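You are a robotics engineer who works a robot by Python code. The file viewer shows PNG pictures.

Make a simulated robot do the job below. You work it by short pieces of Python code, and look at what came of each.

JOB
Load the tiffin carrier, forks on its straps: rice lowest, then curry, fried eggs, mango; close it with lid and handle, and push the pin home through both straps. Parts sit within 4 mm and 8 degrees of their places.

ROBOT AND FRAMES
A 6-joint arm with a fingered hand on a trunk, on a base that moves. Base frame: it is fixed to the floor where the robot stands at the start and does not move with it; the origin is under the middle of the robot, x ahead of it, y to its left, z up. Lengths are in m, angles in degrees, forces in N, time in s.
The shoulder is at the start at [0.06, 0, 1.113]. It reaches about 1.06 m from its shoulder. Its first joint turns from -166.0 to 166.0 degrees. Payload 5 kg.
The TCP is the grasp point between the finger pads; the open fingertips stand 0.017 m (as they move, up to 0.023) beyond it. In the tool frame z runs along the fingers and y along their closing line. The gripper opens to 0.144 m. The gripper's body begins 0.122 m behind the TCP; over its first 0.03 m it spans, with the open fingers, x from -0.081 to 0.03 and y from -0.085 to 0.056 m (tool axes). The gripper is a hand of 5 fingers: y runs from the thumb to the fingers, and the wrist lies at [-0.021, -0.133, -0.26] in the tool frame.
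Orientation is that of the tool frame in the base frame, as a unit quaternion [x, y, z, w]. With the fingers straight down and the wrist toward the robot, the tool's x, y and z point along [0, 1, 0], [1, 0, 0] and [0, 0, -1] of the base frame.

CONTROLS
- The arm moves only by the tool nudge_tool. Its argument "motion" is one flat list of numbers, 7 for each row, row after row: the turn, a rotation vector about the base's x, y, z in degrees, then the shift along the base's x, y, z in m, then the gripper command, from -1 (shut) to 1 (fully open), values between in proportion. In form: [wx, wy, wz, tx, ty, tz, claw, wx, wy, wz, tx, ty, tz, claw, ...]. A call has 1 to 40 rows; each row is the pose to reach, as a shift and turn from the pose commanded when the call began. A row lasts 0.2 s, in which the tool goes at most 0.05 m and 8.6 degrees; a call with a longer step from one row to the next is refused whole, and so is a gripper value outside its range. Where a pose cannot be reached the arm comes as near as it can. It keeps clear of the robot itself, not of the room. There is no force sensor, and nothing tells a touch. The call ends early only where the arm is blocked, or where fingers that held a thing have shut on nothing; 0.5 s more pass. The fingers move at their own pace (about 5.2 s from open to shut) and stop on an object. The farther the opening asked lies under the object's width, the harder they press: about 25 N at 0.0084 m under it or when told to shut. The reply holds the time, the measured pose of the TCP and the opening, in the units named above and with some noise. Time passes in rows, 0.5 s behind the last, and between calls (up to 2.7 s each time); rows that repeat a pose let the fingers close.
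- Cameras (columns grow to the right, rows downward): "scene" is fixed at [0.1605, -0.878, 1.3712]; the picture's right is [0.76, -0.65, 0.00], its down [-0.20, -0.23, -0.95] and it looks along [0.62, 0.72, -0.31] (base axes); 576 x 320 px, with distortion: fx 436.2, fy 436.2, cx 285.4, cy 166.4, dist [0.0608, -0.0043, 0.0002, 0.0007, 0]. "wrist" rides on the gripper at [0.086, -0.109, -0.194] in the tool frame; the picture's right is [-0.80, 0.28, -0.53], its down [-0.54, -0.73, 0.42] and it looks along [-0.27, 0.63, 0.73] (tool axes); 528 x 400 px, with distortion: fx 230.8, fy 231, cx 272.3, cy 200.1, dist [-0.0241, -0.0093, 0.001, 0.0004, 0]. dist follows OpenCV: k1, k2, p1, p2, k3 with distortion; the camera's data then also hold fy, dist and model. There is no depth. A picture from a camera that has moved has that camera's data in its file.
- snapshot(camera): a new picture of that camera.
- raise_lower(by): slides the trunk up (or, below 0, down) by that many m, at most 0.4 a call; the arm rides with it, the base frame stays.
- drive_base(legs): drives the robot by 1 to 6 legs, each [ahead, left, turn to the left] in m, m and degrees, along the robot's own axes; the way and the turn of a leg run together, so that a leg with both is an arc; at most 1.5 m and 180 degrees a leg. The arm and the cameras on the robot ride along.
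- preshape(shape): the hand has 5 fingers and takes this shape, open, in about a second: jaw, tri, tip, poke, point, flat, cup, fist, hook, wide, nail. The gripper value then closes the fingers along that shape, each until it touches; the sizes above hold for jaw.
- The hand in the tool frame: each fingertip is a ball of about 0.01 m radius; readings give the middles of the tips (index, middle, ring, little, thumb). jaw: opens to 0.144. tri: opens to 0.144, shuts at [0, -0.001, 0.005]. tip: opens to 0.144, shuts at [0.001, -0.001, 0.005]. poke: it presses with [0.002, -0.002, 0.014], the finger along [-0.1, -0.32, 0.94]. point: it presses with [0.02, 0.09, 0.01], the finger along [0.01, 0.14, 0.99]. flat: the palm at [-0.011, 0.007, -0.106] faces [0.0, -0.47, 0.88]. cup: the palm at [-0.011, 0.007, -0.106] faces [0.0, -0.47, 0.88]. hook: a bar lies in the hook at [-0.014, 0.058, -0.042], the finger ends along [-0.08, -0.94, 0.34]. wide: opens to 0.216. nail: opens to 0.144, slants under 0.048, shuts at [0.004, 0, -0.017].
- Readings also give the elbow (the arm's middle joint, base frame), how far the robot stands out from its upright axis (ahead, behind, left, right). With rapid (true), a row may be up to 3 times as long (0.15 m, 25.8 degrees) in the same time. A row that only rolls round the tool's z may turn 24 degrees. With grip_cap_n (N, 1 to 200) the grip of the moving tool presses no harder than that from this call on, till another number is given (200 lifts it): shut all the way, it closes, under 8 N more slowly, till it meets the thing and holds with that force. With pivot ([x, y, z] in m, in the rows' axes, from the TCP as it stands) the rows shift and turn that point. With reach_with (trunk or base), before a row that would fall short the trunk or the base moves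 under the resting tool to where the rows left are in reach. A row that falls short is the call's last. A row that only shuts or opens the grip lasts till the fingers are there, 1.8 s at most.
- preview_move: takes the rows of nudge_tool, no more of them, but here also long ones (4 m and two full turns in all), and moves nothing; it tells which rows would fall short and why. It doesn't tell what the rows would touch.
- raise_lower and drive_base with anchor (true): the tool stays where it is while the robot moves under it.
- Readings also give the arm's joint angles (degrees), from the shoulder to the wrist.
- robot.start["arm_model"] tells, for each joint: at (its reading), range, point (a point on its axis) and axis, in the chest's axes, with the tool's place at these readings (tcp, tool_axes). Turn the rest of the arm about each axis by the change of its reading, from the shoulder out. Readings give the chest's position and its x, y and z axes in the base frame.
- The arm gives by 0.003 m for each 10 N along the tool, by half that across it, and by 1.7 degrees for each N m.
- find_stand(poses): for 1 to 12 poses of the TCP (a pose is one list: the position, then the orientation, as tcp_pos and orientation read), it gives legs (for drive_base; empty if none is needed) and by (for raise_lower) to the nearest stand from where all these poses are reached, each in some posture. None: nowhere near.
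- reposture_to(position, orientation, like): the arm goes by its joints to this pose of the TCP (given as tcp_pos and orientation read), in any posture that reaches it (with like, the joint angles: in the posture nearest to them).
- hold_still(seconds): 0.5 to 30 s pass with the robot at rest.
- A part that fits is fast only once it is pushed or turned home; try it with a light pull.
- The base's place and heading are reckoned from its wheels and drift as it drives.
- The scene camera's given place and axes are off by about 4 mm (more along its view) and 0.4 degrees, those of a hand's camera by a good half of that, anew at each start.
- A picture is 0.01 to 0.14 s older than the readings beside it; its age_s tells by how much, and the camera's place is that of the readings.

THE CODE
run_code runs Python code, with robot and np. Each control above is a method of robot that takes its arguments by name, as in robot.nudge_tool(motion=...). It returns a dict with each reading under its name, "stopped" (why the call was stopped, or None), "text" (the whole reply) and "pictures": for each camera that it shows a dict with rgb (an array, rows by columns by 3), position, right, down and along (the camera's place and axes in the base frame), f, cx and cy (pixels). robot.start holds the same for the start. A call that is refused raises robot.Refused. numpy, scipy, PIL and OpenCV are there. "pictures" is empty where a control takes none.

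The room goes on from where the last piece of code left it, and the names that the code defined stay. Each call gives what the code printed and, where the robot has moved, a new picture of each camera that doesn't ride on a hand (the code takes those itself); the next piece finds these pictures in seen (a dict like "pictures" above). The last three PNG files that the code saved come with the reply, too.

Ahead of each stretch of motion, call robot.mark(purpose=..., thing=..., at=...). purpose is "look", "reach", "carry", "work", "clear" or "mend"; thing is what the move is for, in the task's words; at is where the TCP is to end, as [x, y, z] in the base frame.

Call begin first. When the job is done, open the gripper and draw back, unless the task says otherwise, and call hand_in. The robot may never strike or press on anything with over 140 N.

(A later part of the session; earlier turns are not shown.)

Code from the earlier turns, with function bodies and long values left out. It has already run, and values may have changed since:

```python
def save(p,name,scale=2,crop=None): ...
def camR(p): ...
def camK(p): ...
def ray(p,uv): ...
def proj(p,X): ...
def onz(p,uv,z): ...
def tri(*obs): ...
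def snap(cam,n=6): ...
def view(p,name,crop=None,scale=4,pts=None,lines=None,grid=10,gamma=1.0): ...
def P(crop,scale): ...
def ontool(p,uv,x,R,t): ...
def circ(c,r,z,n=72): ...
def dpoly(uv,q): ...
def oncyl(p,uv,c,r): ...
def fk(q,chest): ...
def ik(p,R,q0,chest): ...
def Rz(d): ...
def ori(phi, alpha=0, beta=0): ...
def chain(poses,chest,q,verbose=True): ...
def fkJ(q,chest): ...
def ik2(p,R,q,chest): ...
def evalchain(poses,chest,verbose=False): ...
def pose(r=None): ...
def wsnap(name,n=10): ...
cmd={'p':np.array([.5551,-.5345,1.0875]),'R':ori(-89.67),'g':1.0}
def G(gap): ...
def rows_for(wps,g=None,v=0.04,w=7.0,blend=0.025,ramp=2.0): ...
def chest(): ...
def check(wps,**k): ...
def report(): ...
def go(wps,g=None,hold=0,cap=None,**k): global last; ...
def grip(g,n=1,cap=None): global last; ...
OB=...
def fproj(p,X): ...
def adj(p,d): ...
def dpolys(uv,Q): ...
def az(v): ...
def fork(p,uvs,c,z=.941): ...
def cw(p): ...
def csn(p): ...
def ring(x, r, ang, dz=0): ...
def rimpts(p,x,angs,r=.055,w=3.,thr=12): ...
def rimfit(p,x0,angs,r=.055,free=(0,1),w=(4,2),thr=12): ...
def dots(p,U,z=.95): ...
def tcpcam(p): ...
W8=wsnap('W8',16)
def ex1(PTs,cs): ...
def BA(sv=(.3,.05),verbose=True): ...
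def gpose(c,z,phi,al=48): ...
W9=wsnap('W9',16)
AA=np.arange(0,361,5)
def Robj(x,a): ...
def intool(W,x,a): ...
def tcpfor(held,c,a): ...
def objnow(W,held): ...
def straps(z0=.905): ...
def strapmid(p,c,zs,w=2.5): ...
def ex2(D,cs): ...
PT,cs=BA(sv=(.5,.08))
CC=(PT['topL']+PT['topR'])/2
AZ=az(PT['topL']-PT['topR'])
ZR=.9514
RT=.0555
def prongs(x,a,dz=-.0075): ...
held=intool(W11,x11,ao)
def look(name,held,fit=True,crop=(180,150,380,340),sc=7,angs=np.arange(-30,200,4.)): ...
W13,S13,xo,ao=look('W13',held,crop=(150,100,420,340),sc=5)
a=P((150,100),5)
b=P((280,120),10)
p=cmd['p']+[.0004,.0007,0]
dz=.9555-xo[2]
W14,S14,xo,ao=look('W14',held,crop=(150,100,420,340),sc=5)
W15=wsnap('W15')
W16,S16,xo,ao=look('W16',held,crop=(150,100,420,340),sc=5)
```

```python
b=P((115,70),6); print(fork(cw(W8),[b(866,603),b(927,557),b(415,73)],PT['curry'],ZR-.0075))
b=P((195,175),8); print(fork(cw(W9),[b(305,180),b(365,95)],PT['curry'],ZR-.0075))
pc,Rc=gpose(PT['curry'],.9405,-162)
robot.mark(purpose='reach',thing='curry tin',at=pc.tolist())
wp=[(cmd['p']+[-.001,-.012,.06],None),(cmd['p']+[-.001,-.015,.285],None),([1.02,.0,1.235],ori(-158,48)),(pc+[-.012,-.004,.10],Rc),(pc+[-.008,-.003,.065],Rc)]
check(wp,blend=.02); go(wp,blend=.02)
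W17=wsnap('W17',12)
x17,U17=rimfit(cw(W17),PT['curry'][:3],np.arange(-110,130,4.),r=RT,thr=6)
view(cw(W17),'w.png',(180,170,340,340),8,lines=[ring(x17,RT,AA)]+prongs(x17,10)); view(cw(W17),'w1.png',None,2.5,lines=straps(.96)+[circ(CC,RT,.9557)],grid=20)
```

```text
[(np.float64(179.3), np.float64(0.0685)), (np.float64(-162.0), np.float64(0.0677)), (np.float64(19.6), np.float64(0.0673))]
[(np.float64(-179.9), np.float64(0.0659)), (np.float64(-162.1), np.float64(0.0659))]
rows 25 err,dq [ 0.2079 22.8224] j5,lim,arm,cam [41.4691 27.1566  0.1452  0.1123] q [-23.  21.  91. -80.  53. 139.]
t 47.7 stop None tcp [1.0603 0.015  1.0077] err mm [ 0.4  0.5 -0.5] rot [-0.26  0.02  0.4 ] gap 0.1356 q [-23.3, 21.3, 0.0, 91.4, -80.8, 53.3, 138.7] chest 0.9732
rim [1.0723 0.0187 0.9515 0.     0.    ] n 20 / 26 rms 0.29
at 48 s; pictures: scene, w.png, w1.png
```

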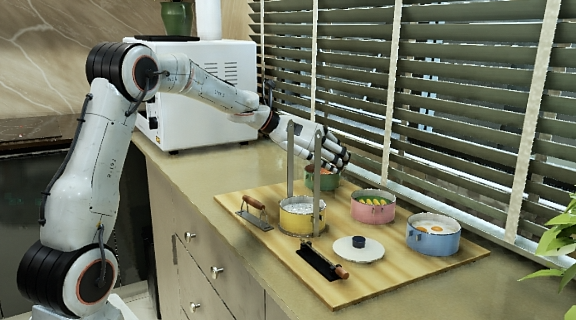

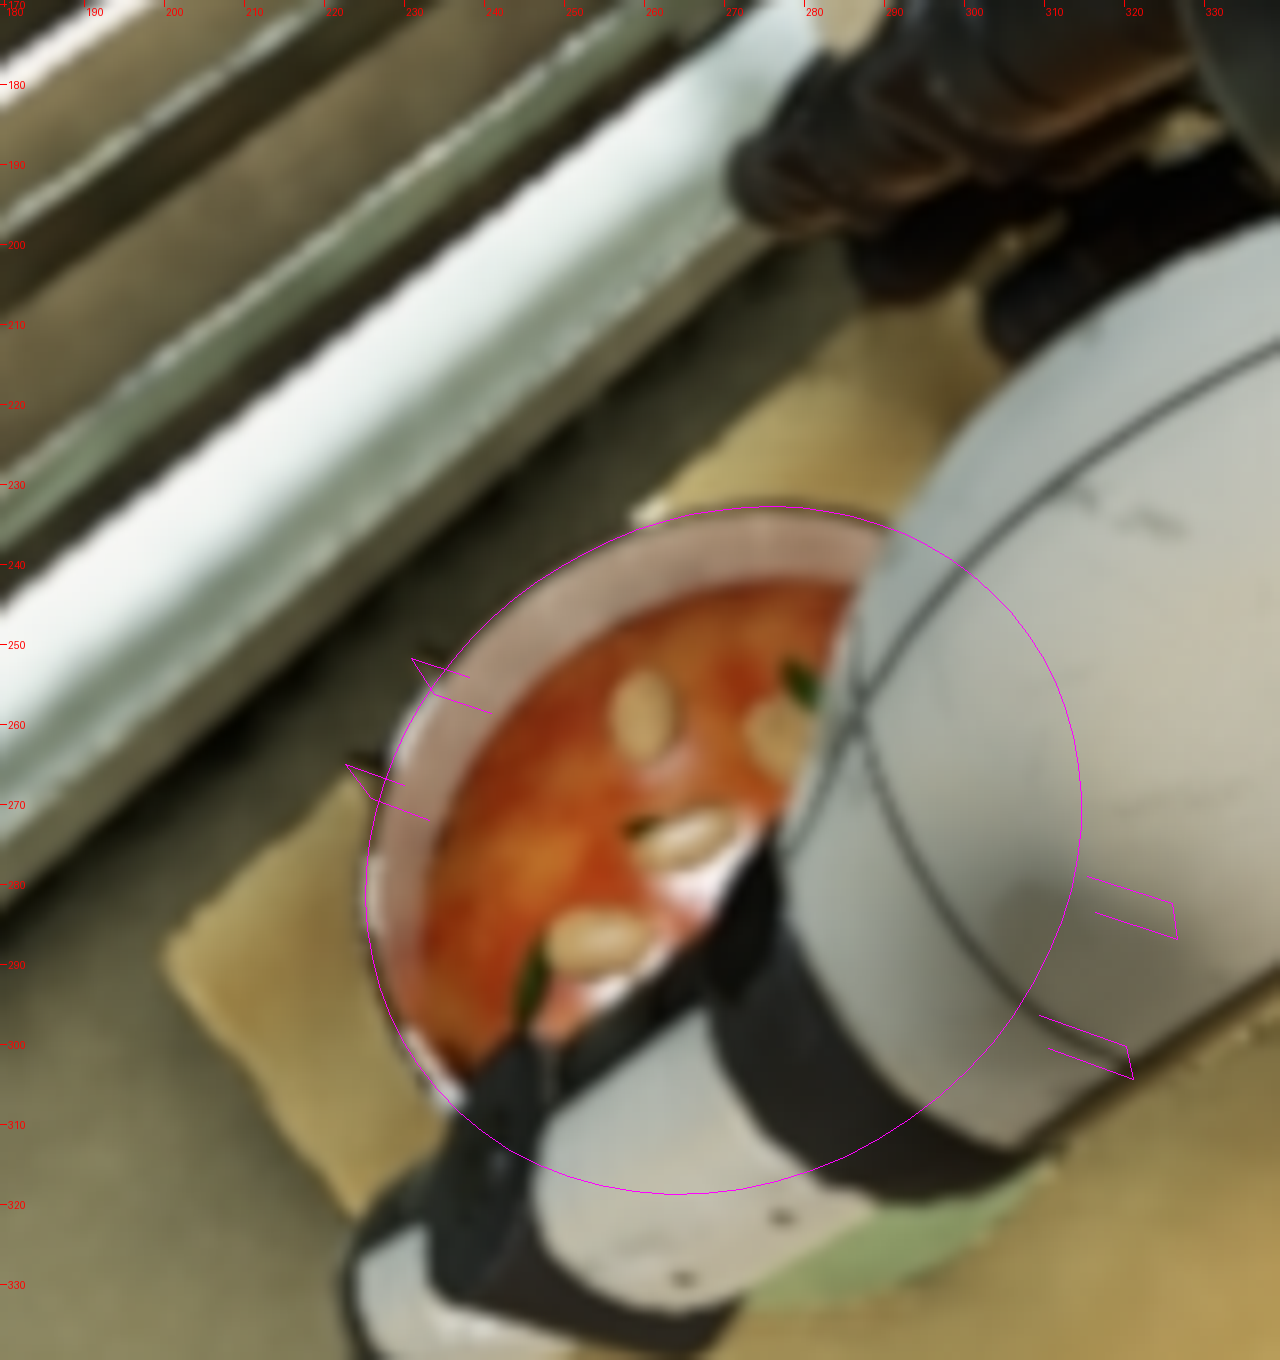

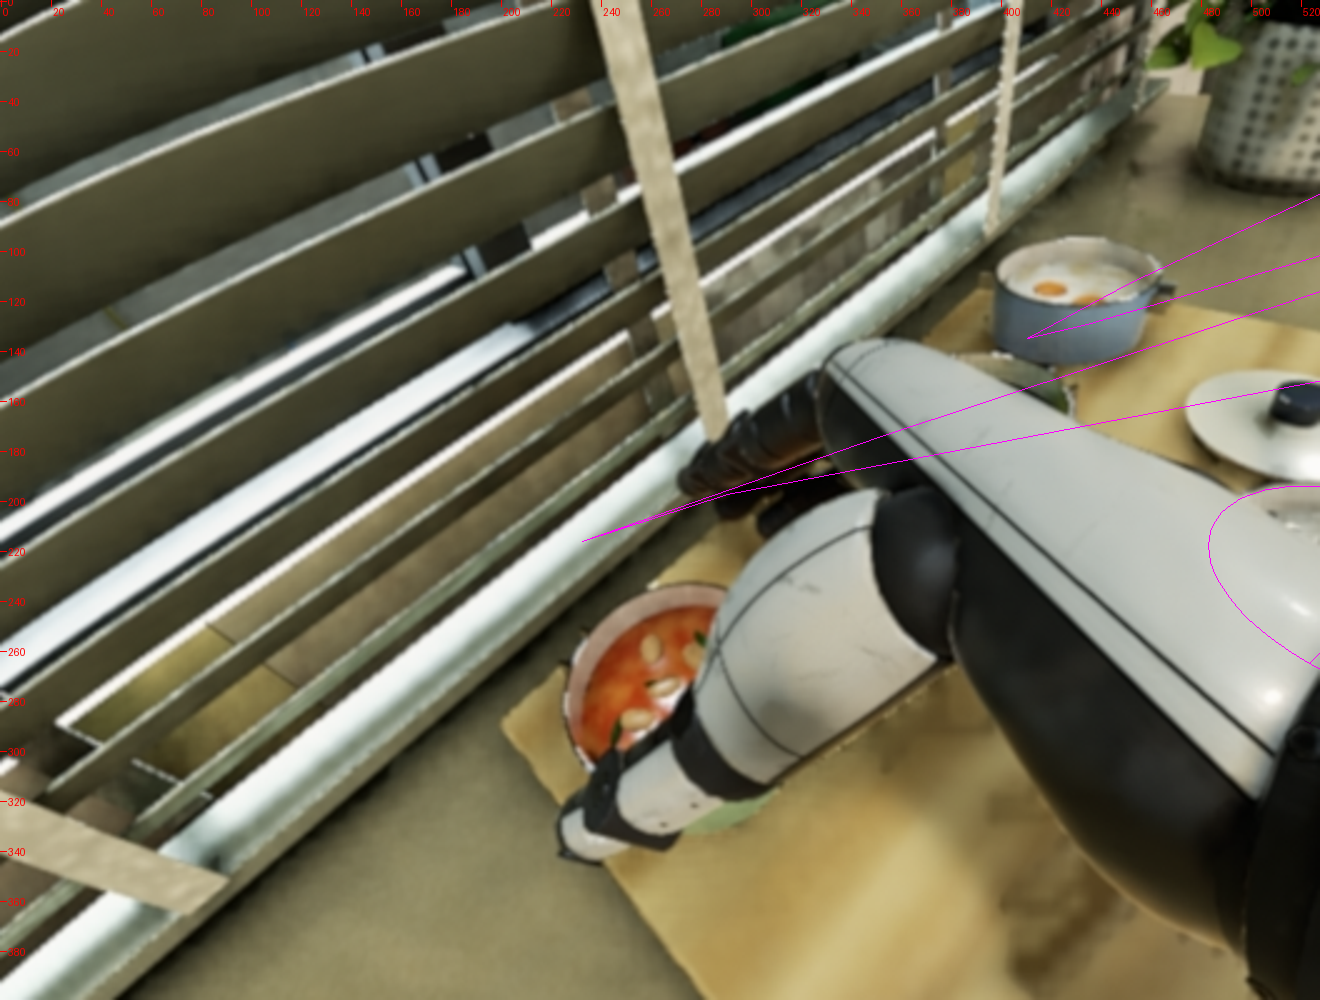

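```python
pc,Rc=gpose([1.0715,.0187],.9405,-163)
go([(pc,Rc)],v=.02)
W18=wsnap('W18',12); x18,U18=rimfit(cw(W18),x17,np.arange(-100,130,4.),r=RT,thr=6); print(tcpcam(W18)[0]-pc)
grip(G(.101),1,cap=20)
W19=wsnap('W19',12); x19,U19=rimfit(cw(W19),x18,np.arange(-100,130,4.),r=RT,thr=6)
view(cw(W18),'w1.png',(195,175,325,325),8,lines=[ring(x18,RT,AA)]+prongs(x18,8.7)); view(cw(W19),'w.png',(195,175,325,325),8,lines=[ring(x19,RT,AA)]+prongs(x19,8.7))
```

```text
t 49.5 stop None tcp [1.0682 0.018  0.9451] err mm [-0.5  0.2  1.9] rot [-0.07 -0.16  0.47] gap 0.1356 q [-23.6, 26.6, 0.0, 93.3, -86.9, 51.5, 149.7] chest 0.9732
rim [1.0726 0.0186 0.9515 0.     0.    ] n 25 / 28 rms 0.27
[ 0.0002  0.0006 -0.0003]
t 51.5 stop None tcp [1.0678 0.0178 0.944 ] err mm [-0.9 -0.   0.8] rot [-0.05 -0.11 -0.16] gap 0.1077 q [-23.7, 26.9, 0.0, 92.8, -86.7, 52.2, 149.2] chest 0.9732
[[0.0082, 0.064, 0.0066], [-0.0157, 0.0651, 0.0058], [-0.0386, 0.0604, 0.0011], [-0.0603, 0.0635, -0.0181], [-0.0002, -0.061, 0.0055]]
rim [1.0719 0.017  0.9515 0.     0.    ] n 21 / 25 rms 0.37
at 52 s; pictures: scene, w1.png, w.png
```

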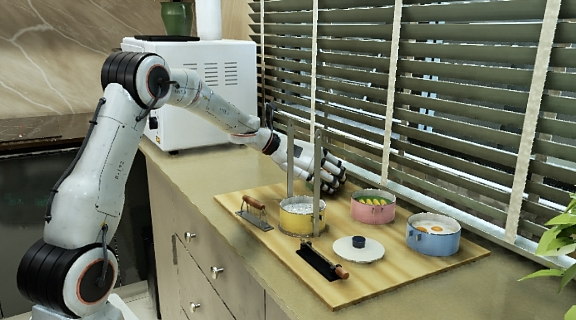

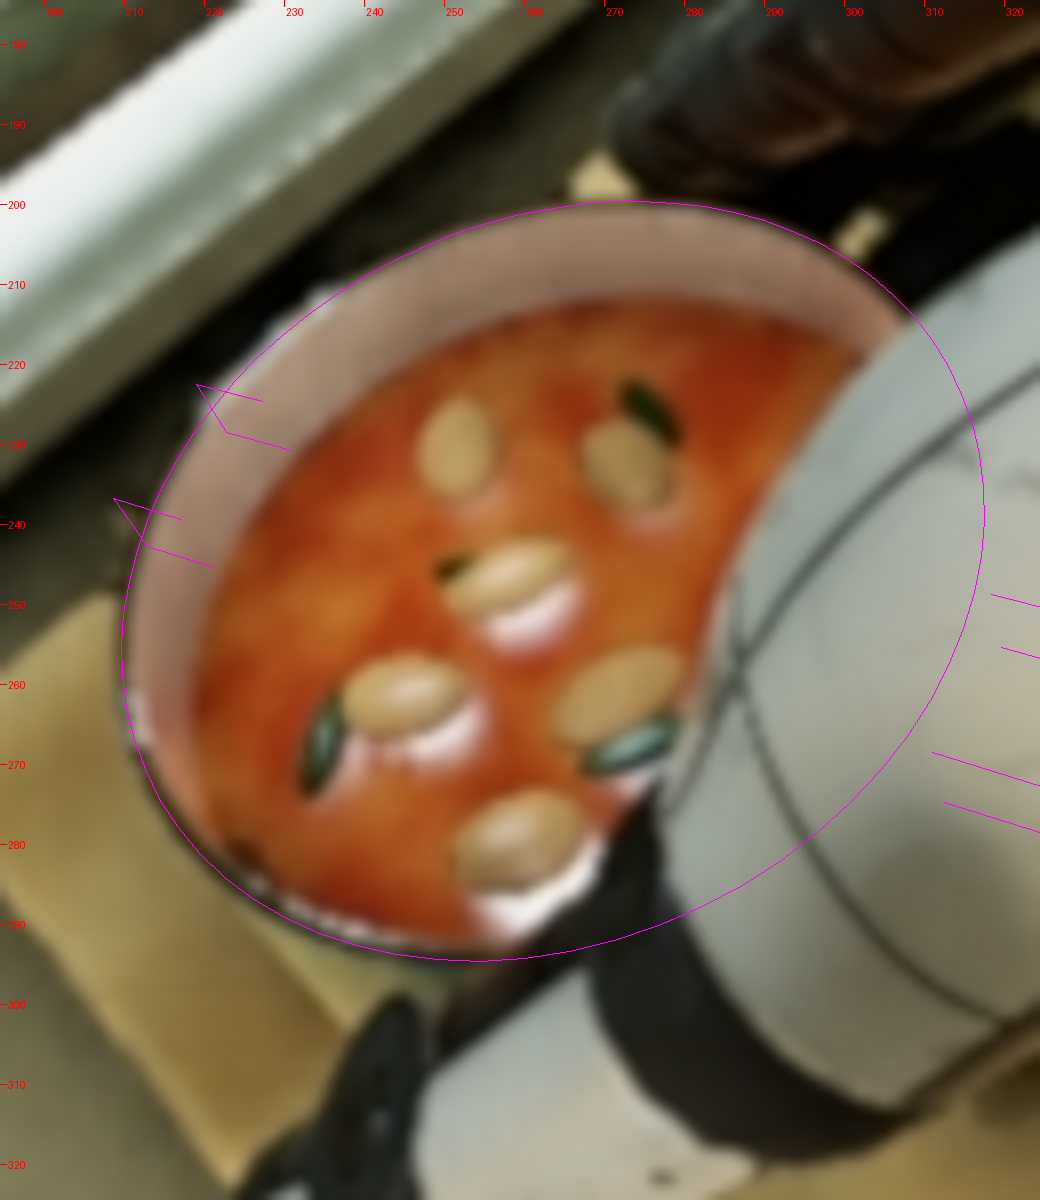

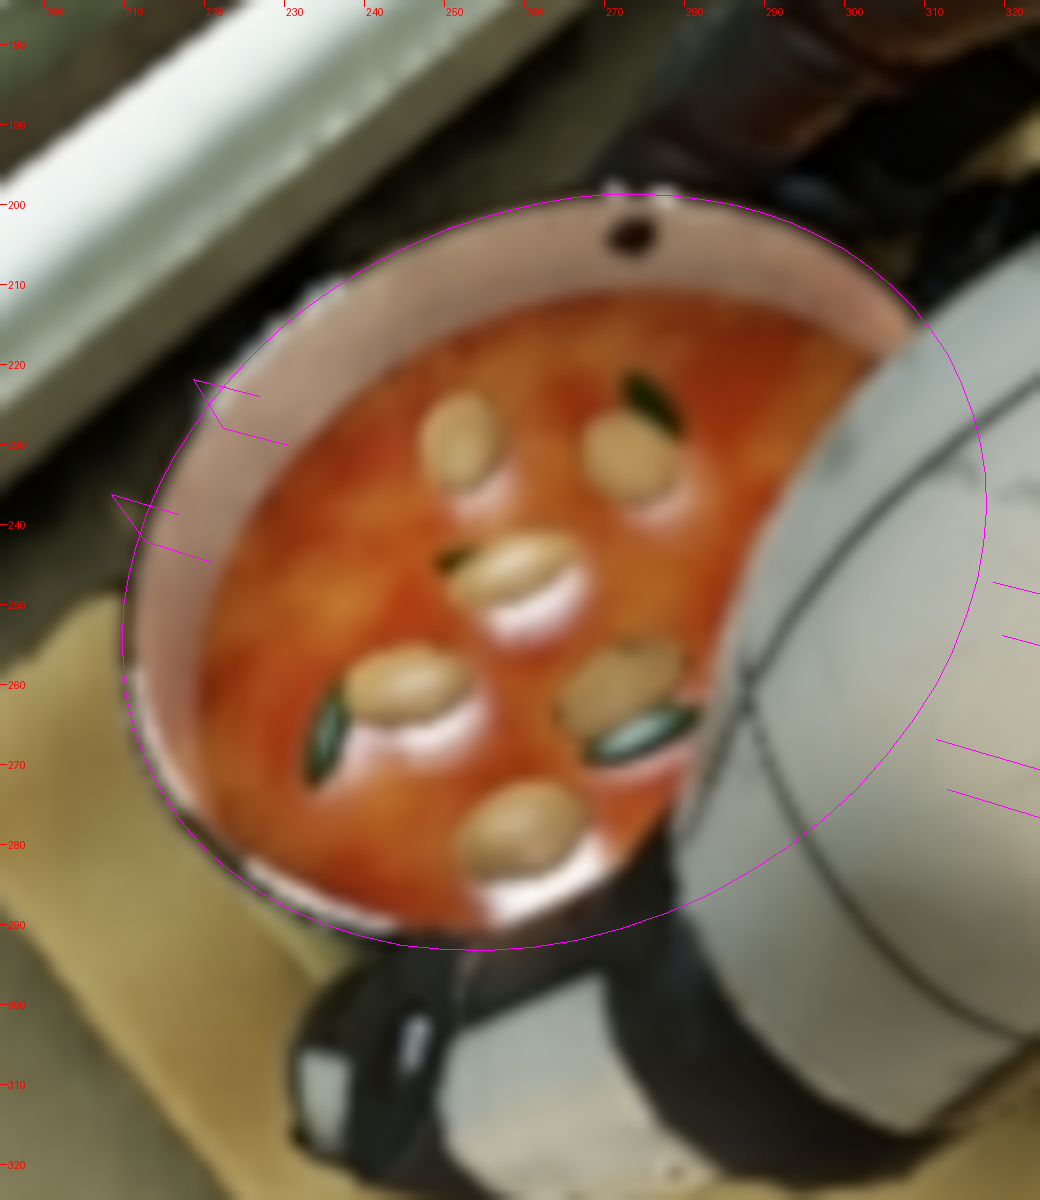

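```python
held=intool(W19,x19,8.7); print(held[0])
tg=tcpfor(held,[*CC[:2],1.155+.054+.012],AZ)
robot.mark(purpose='carry',thing='curry tin',at=tcpfor(held,[*CC[:2],1.007],AZ)[0].tolist())
wp=[(cmd['p']+[-.005,0,.2],ori(-163,48)),([1.01,-.02,1.24],ori(-152,48)),(tg[0]+[.012,.008,.022],ori(-96,48)),tg]
check(wp,w=5.5); go(wp,w=5.5,ramp=3)
def above(name,held):
    W=wsnap(name,16); S=snap('scene'); xo,ao=objnow(W,held); print(xo,ao)
    x,_=rimfit(cw(W),xo,np.arange(-30,200,4.),r=RT,thr=6); print('off mm',(x[:2]-CC[:2])*1000)
    view(cw(W),'w.png',(190,180,330,310),9,lines=[ring(x,RT,AA)]+prongs(x,ao)); view(csn(S),'s1.png',(265,80,345,150),16,lines=[ring(x,RT,AA),ring(x,RT,AA,-.051)]+prongs(x,ao)+straps())
    return W,S,x,ao
W20,S20,x20,ao=above('W20',held)
```

```text
[ 0.0093  0.0018 -0.0036]
rows 21 err,dq [ 0.2813 17.6957] j5,lim,arm,cam [42.1575 24.6276  0.1598  0.2249] q [ 30.  -3.  93.  30.  89. -44.]
t 57.1 stop None tcp [ 0.8241 -0.1613  1.2103] err mm [-1.2 -0.2 -1.4] rot [ 0.25 -0.11  0.03] gap 0.1071 q [30.4, -3.4, 0.0, 93.6, 30.8, 88.5, -44.6] chest 0.9734
[ 0.8274 -0.1577  1.2187  0.2748 -0.1239] 78.87420235581723
rim [ 0.8272 -0.1581  1.2187  0.2748 -0.1239] n 22 / 26 rms 0.3
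off mm [-0.0062 -0.4249]
at 57 s; pictures: scene, w.png, s1.png
```

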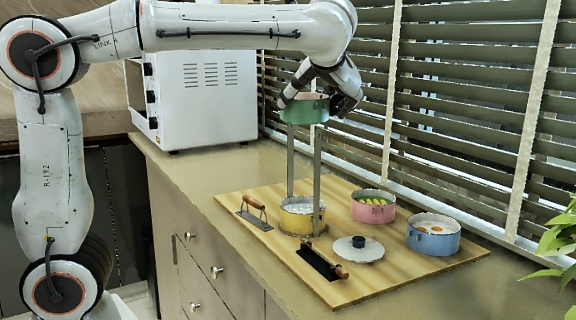

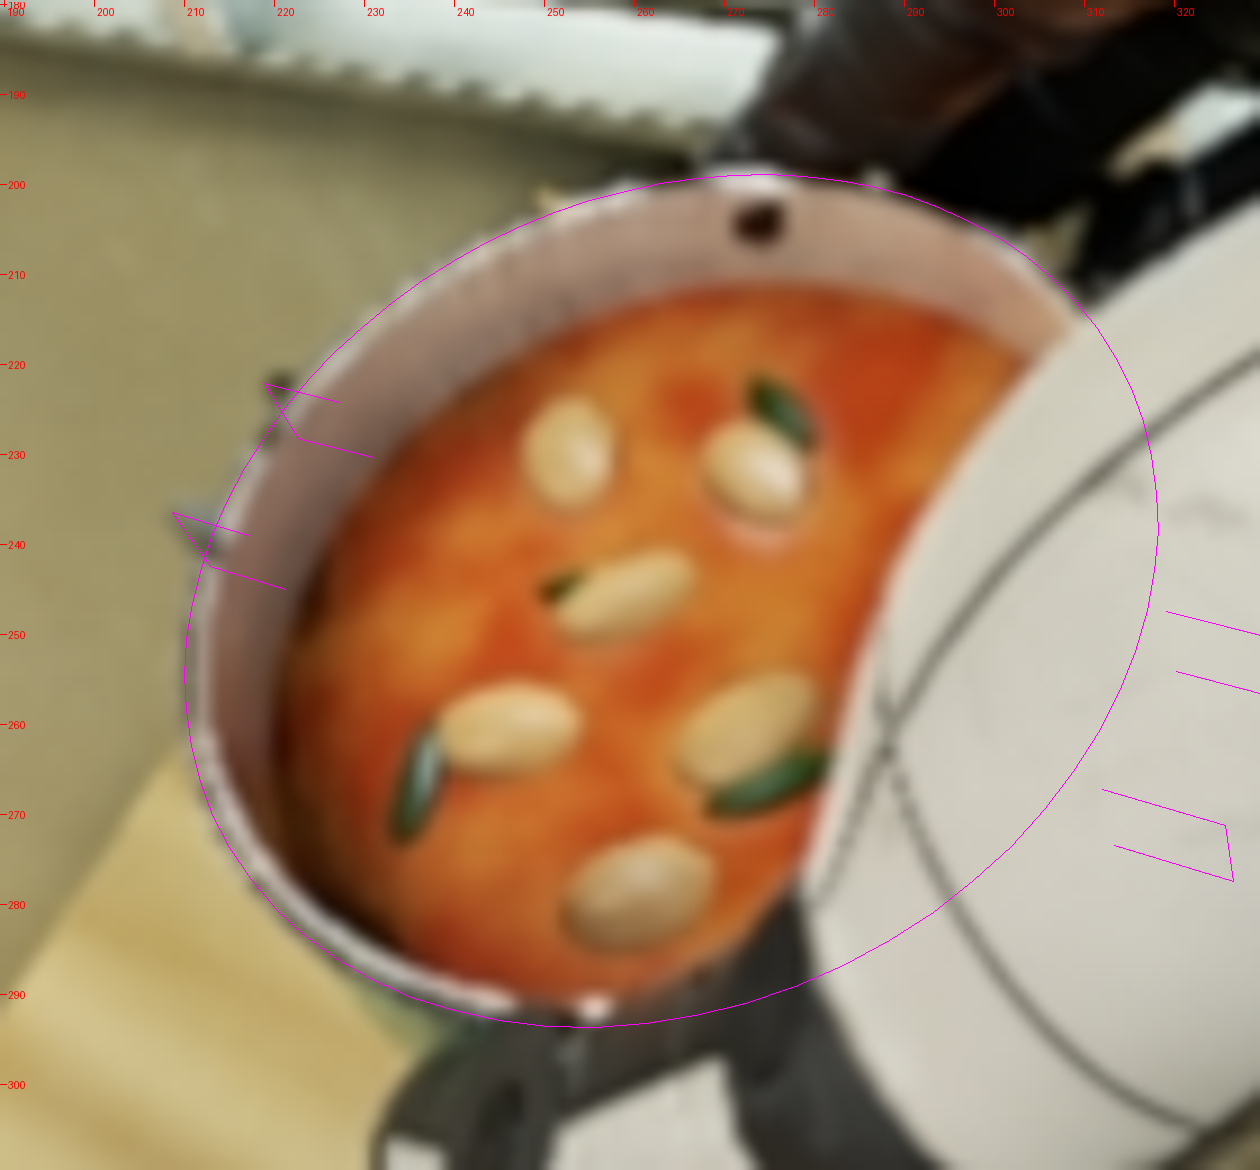

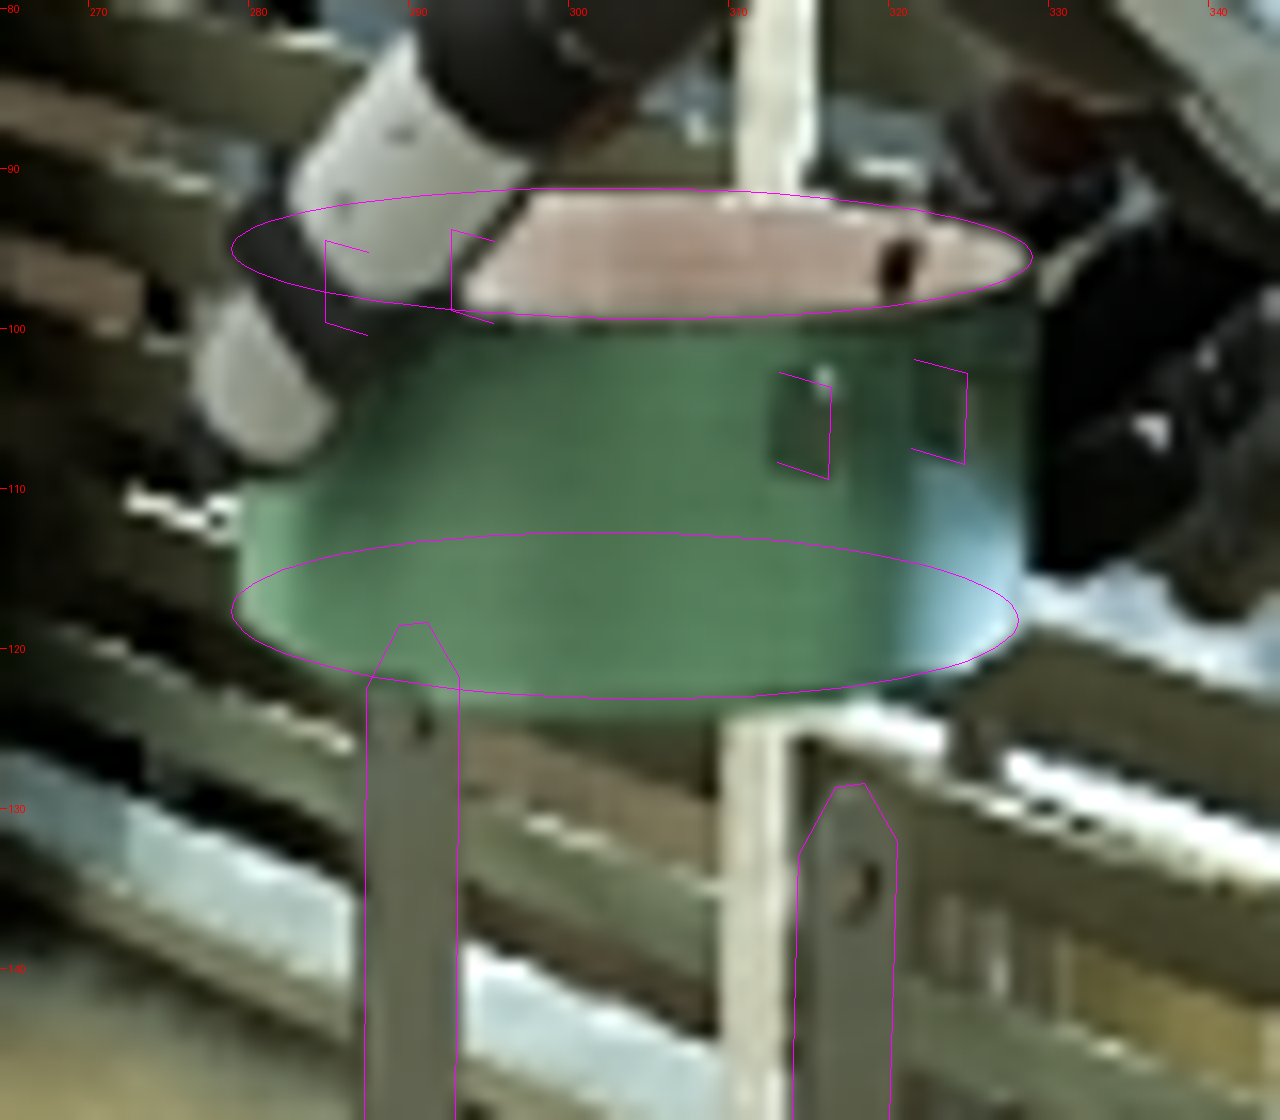

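```python
p=cmd['p']+[-.0008,.0005,0]
go([(p-[0,0,.004],None),(p-[0,0,.08],None)],v=.009,blend=.002)
W21,S21,xo,ao=look('W21',held)
```

```text
t 59.5 stop None tcp [ 0.8258 -0.1598  1.132 ] err mm [1.3 0.8 0.3] rot [ 0.32 -0.1   0.21] gap 0.1071 q [30.2, -3.4, 0.0, 104.6, 36.9, 81.0, -51.5] chest 0.9734
obj [ 0.8278 -0.1557  1.1398  0.337  -0.1049] 78.96 off mm [0.6 2. ]
rim [ 0.8276 -0.1561  1.1398  0.337  -0.1049] n 24 / 29 rms 0.28
at 60 s; pictures: scene, w.png, s1.png
```

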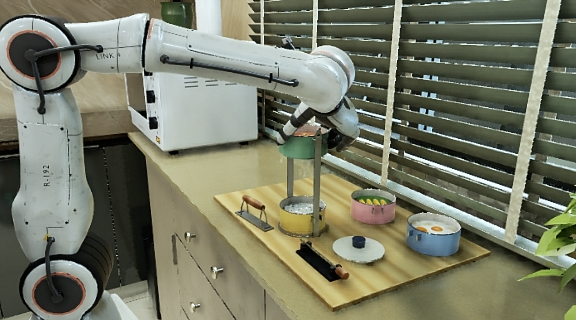

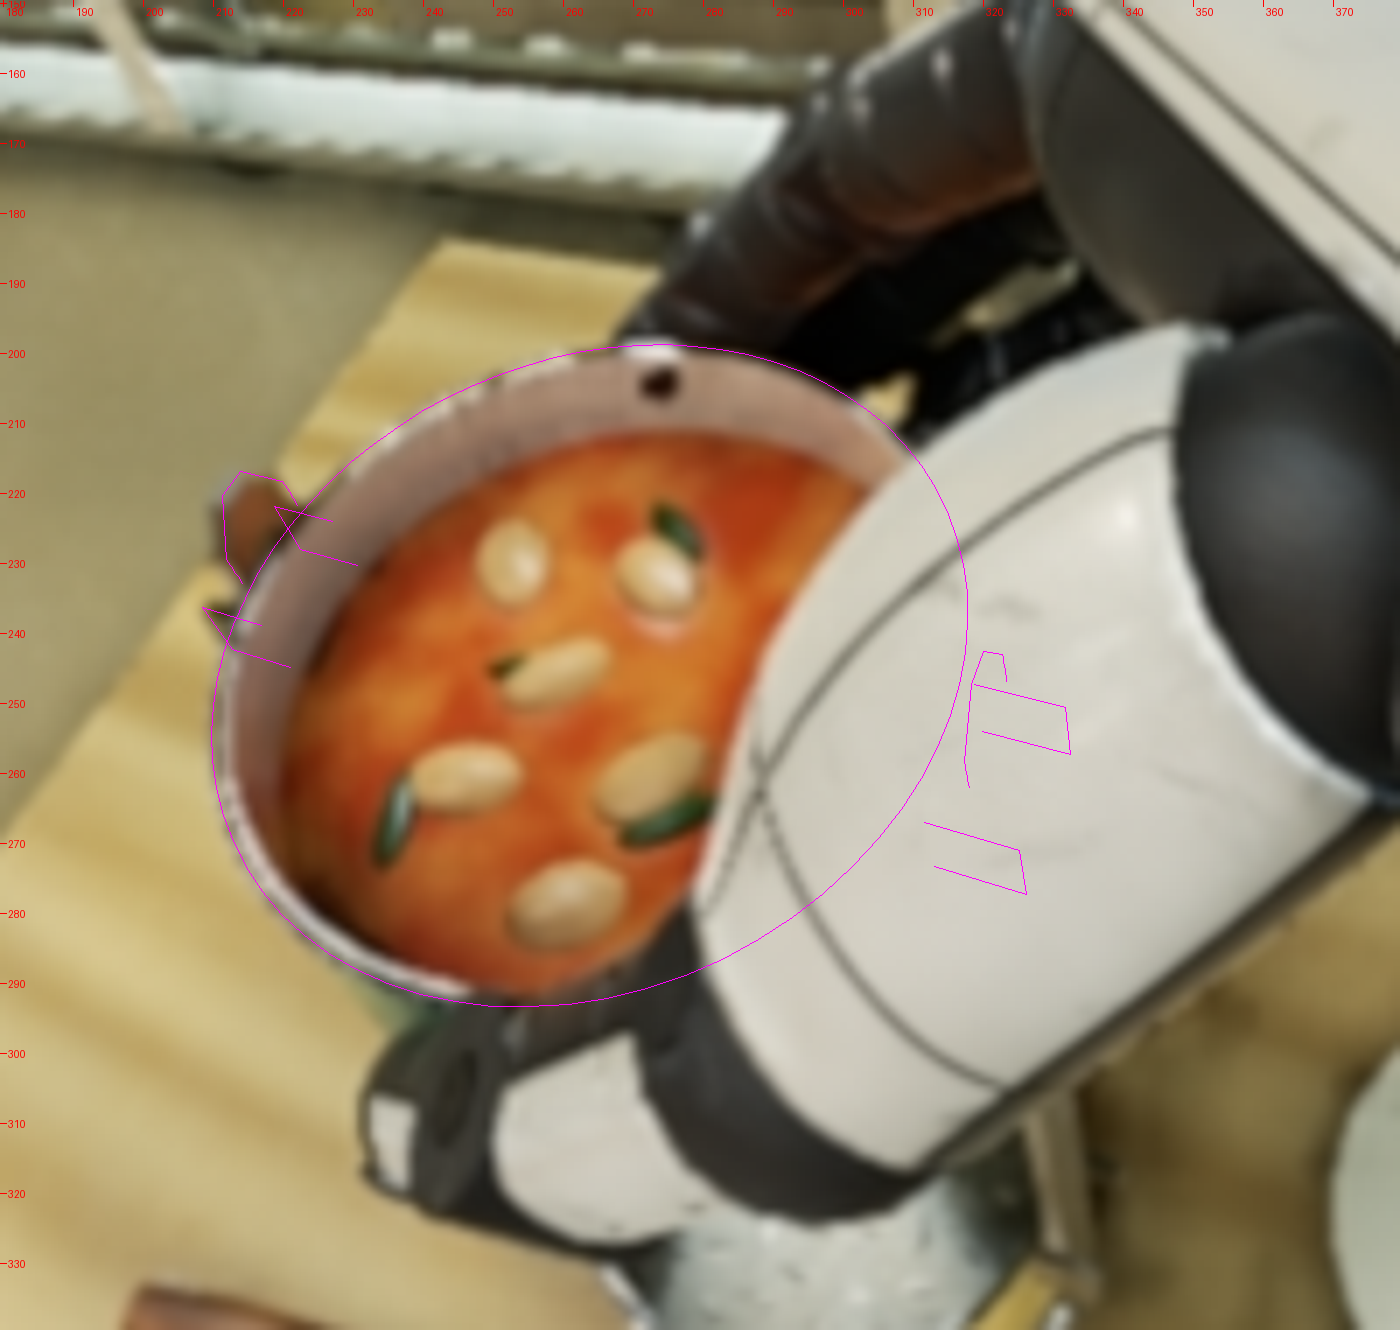

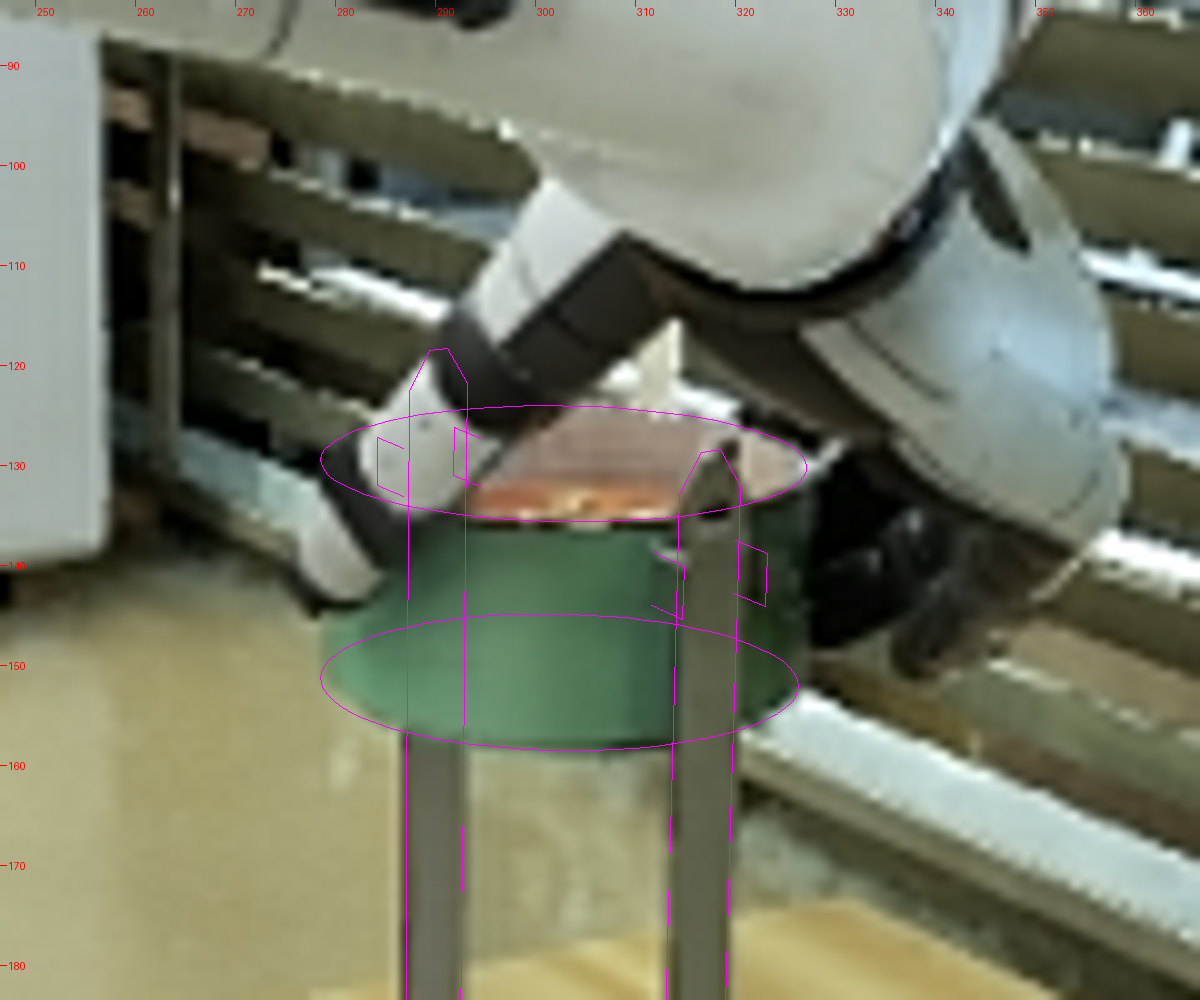

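```python
p=cmd['p']+[0,-.0005,0]; dz=1.0055-xo[2]
go([(p+[0,0,dz],None)],v=.016,ramp=4)
W22,S22,xo,ao=look('W22',held,crop=(150,100,420,340),sc=5)
```

```text
t 62.7 stop None tcp [ 0.8231 -0.16    0.9983] err mm [-1.4  1.1  0.9] rot [-0.11  0.05  0.1 ] gap 0.1075 q [30.3, 1.9, 0.0, 117.9, 48.3, 70.7, -66.7] chest 0.9735
obj [ 0.8254 -0.1584  1.0051 -0.1551 -0.0076] 79.0 off mm [-1.9 -0.7]
rim [ 0.8261 -0.1573  1.0051 -0.1551 -0.0076] n 16 / 19 rms 0.27
at 63 s; pictures: scene, w.png, s1.png
```

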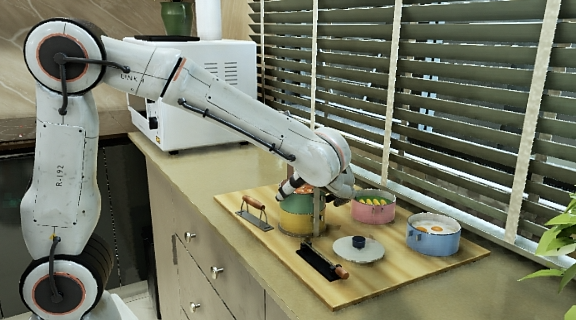

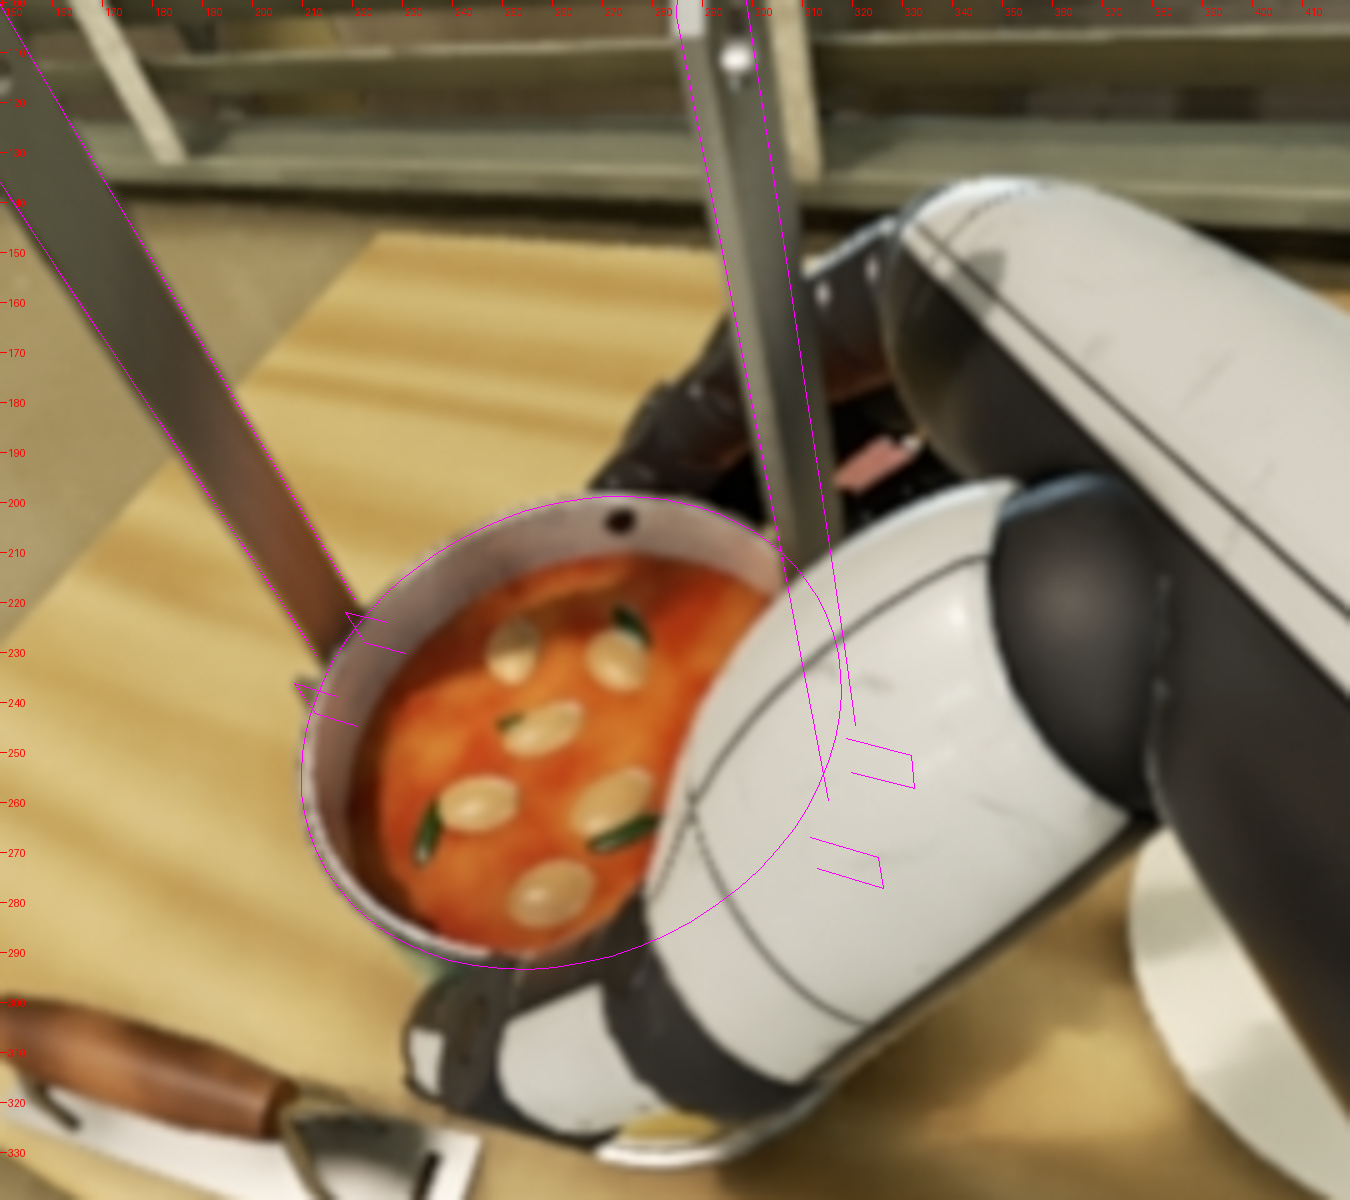

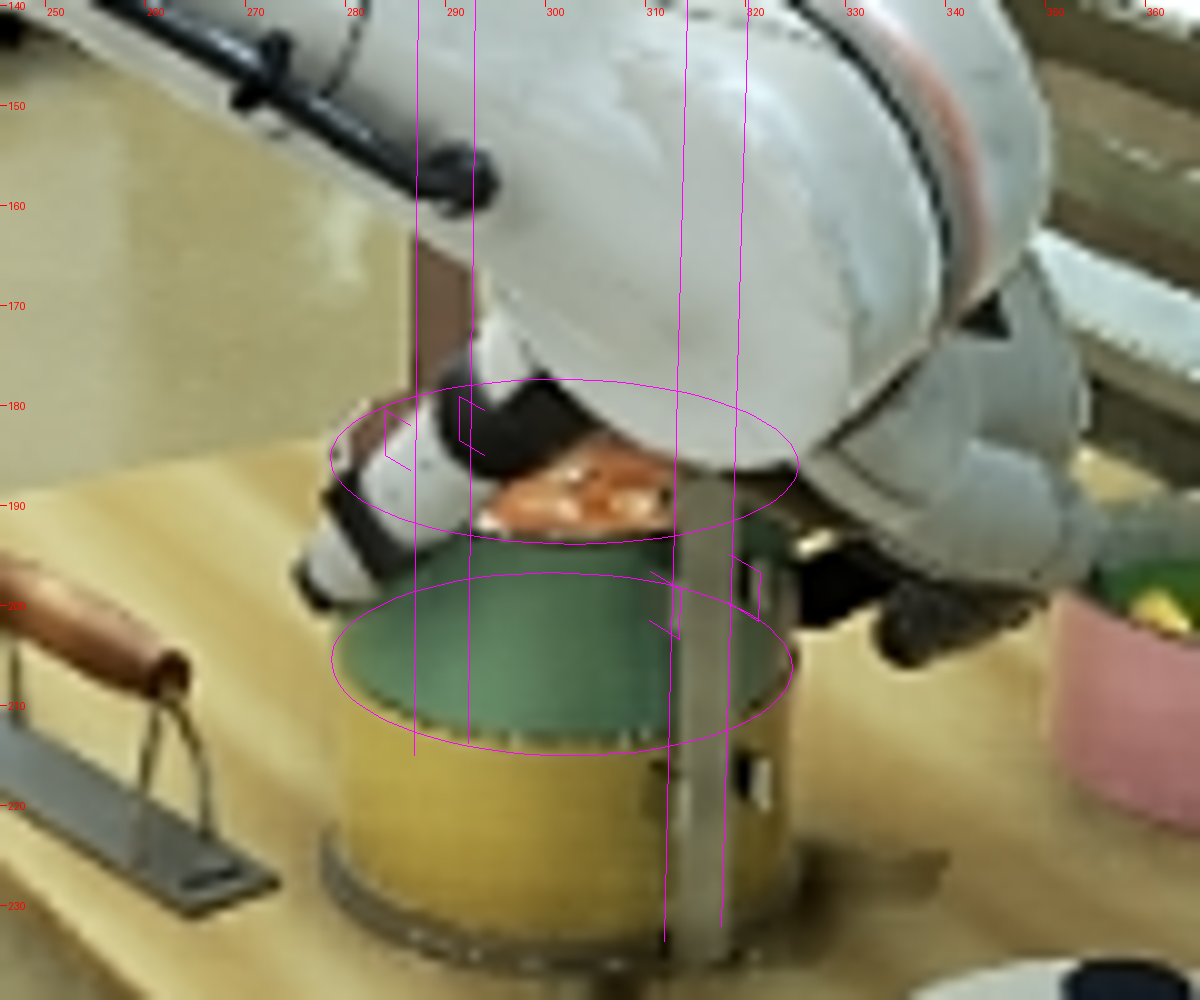

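```python
robot.mark(purpose='clear',thing='curry tin',at=(cmd['p']+[0,-.015,.23]).tolist())
grip(G(.138),1)
W23,S23,xo,ao=look('W23',held,crop=(150,100,420,340),sc=5)
for phi in (-178,-172,-166,-160):
    pe,Re=gpose(PT['eggs'],.9405,phi)
    wp=[(cmd['p']+[-.001,-.012,.06],None),([.823,-.176,1.235],None),([.95,-.39,1.235],ori(-140,48)),(pe+[-.012,0,.12],Re),(pe,Re)]
    print(phi,end=' '); check(wp,blend=.02)
view(cw(W23),'w1.png',(400,80,528,240),8,lines=[circ(PT['eggs'],RT,ZR)]+prongs(np.r_[PT['eggs'][:3],0,0],-6))
```

```text
t 64.4 stop None tcp [ 0.8235 -0.1601  0.9966] err mm [-1.   1.  -0.8] rot [-0.14  0.08  0.02] gap 0.1342 q [30.3, 2.0, 0.0, 117.9, 48.2, 70.5, -66.6] chest 0.9734
[[0.0083, 0.0796, 0.0056], [-0.0154, 0.079, 0.0062], [-0.0401, 0.0803, 0.0001], [-0.061, 0.0779, -0.027], [0.0015, -0.0799, 0.0042]]
obj [ 0.8256 -0.1581  1.0042 -0.116   0.2437] 78.95 off mm [-1.6 -0.4]
rim [ 0.8261 -0.1569  1.0042 -0.116   0.2437] n 18 / 21 rms 0.23
-178 rows 24 err,dq [ 0.2715 27.6945] j5,lim,arm,cam [24.7121 12.0126  0.0865  0.118 ] q [ 17.  14. 111. -96.  26. 160.]
-172 rows 23 err,dq [ 0.2331 31.4723] j5,lim,arm,cam [17.2165  7.6227  0.1124  0.1207] q [  20.   14.  112. -102.   17.  164.]
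-166 rows 23 err,dq [17.7661 30.3568] j5,lim,arm,cam [8.5332 0.     0.138  0.1215] q [  23.   14.  112. -113.    9.  172.]
-160 rows 23 err,dq [ 0.2598 27.1665] j5,lim,arm,cam [-3.5282 30.1309  0.1459  0.1215] q [ 26.  14. 111.  -8.  -4.  71.]
at 64 s; pictures: scene, w.png, s1.png, w1.png
```

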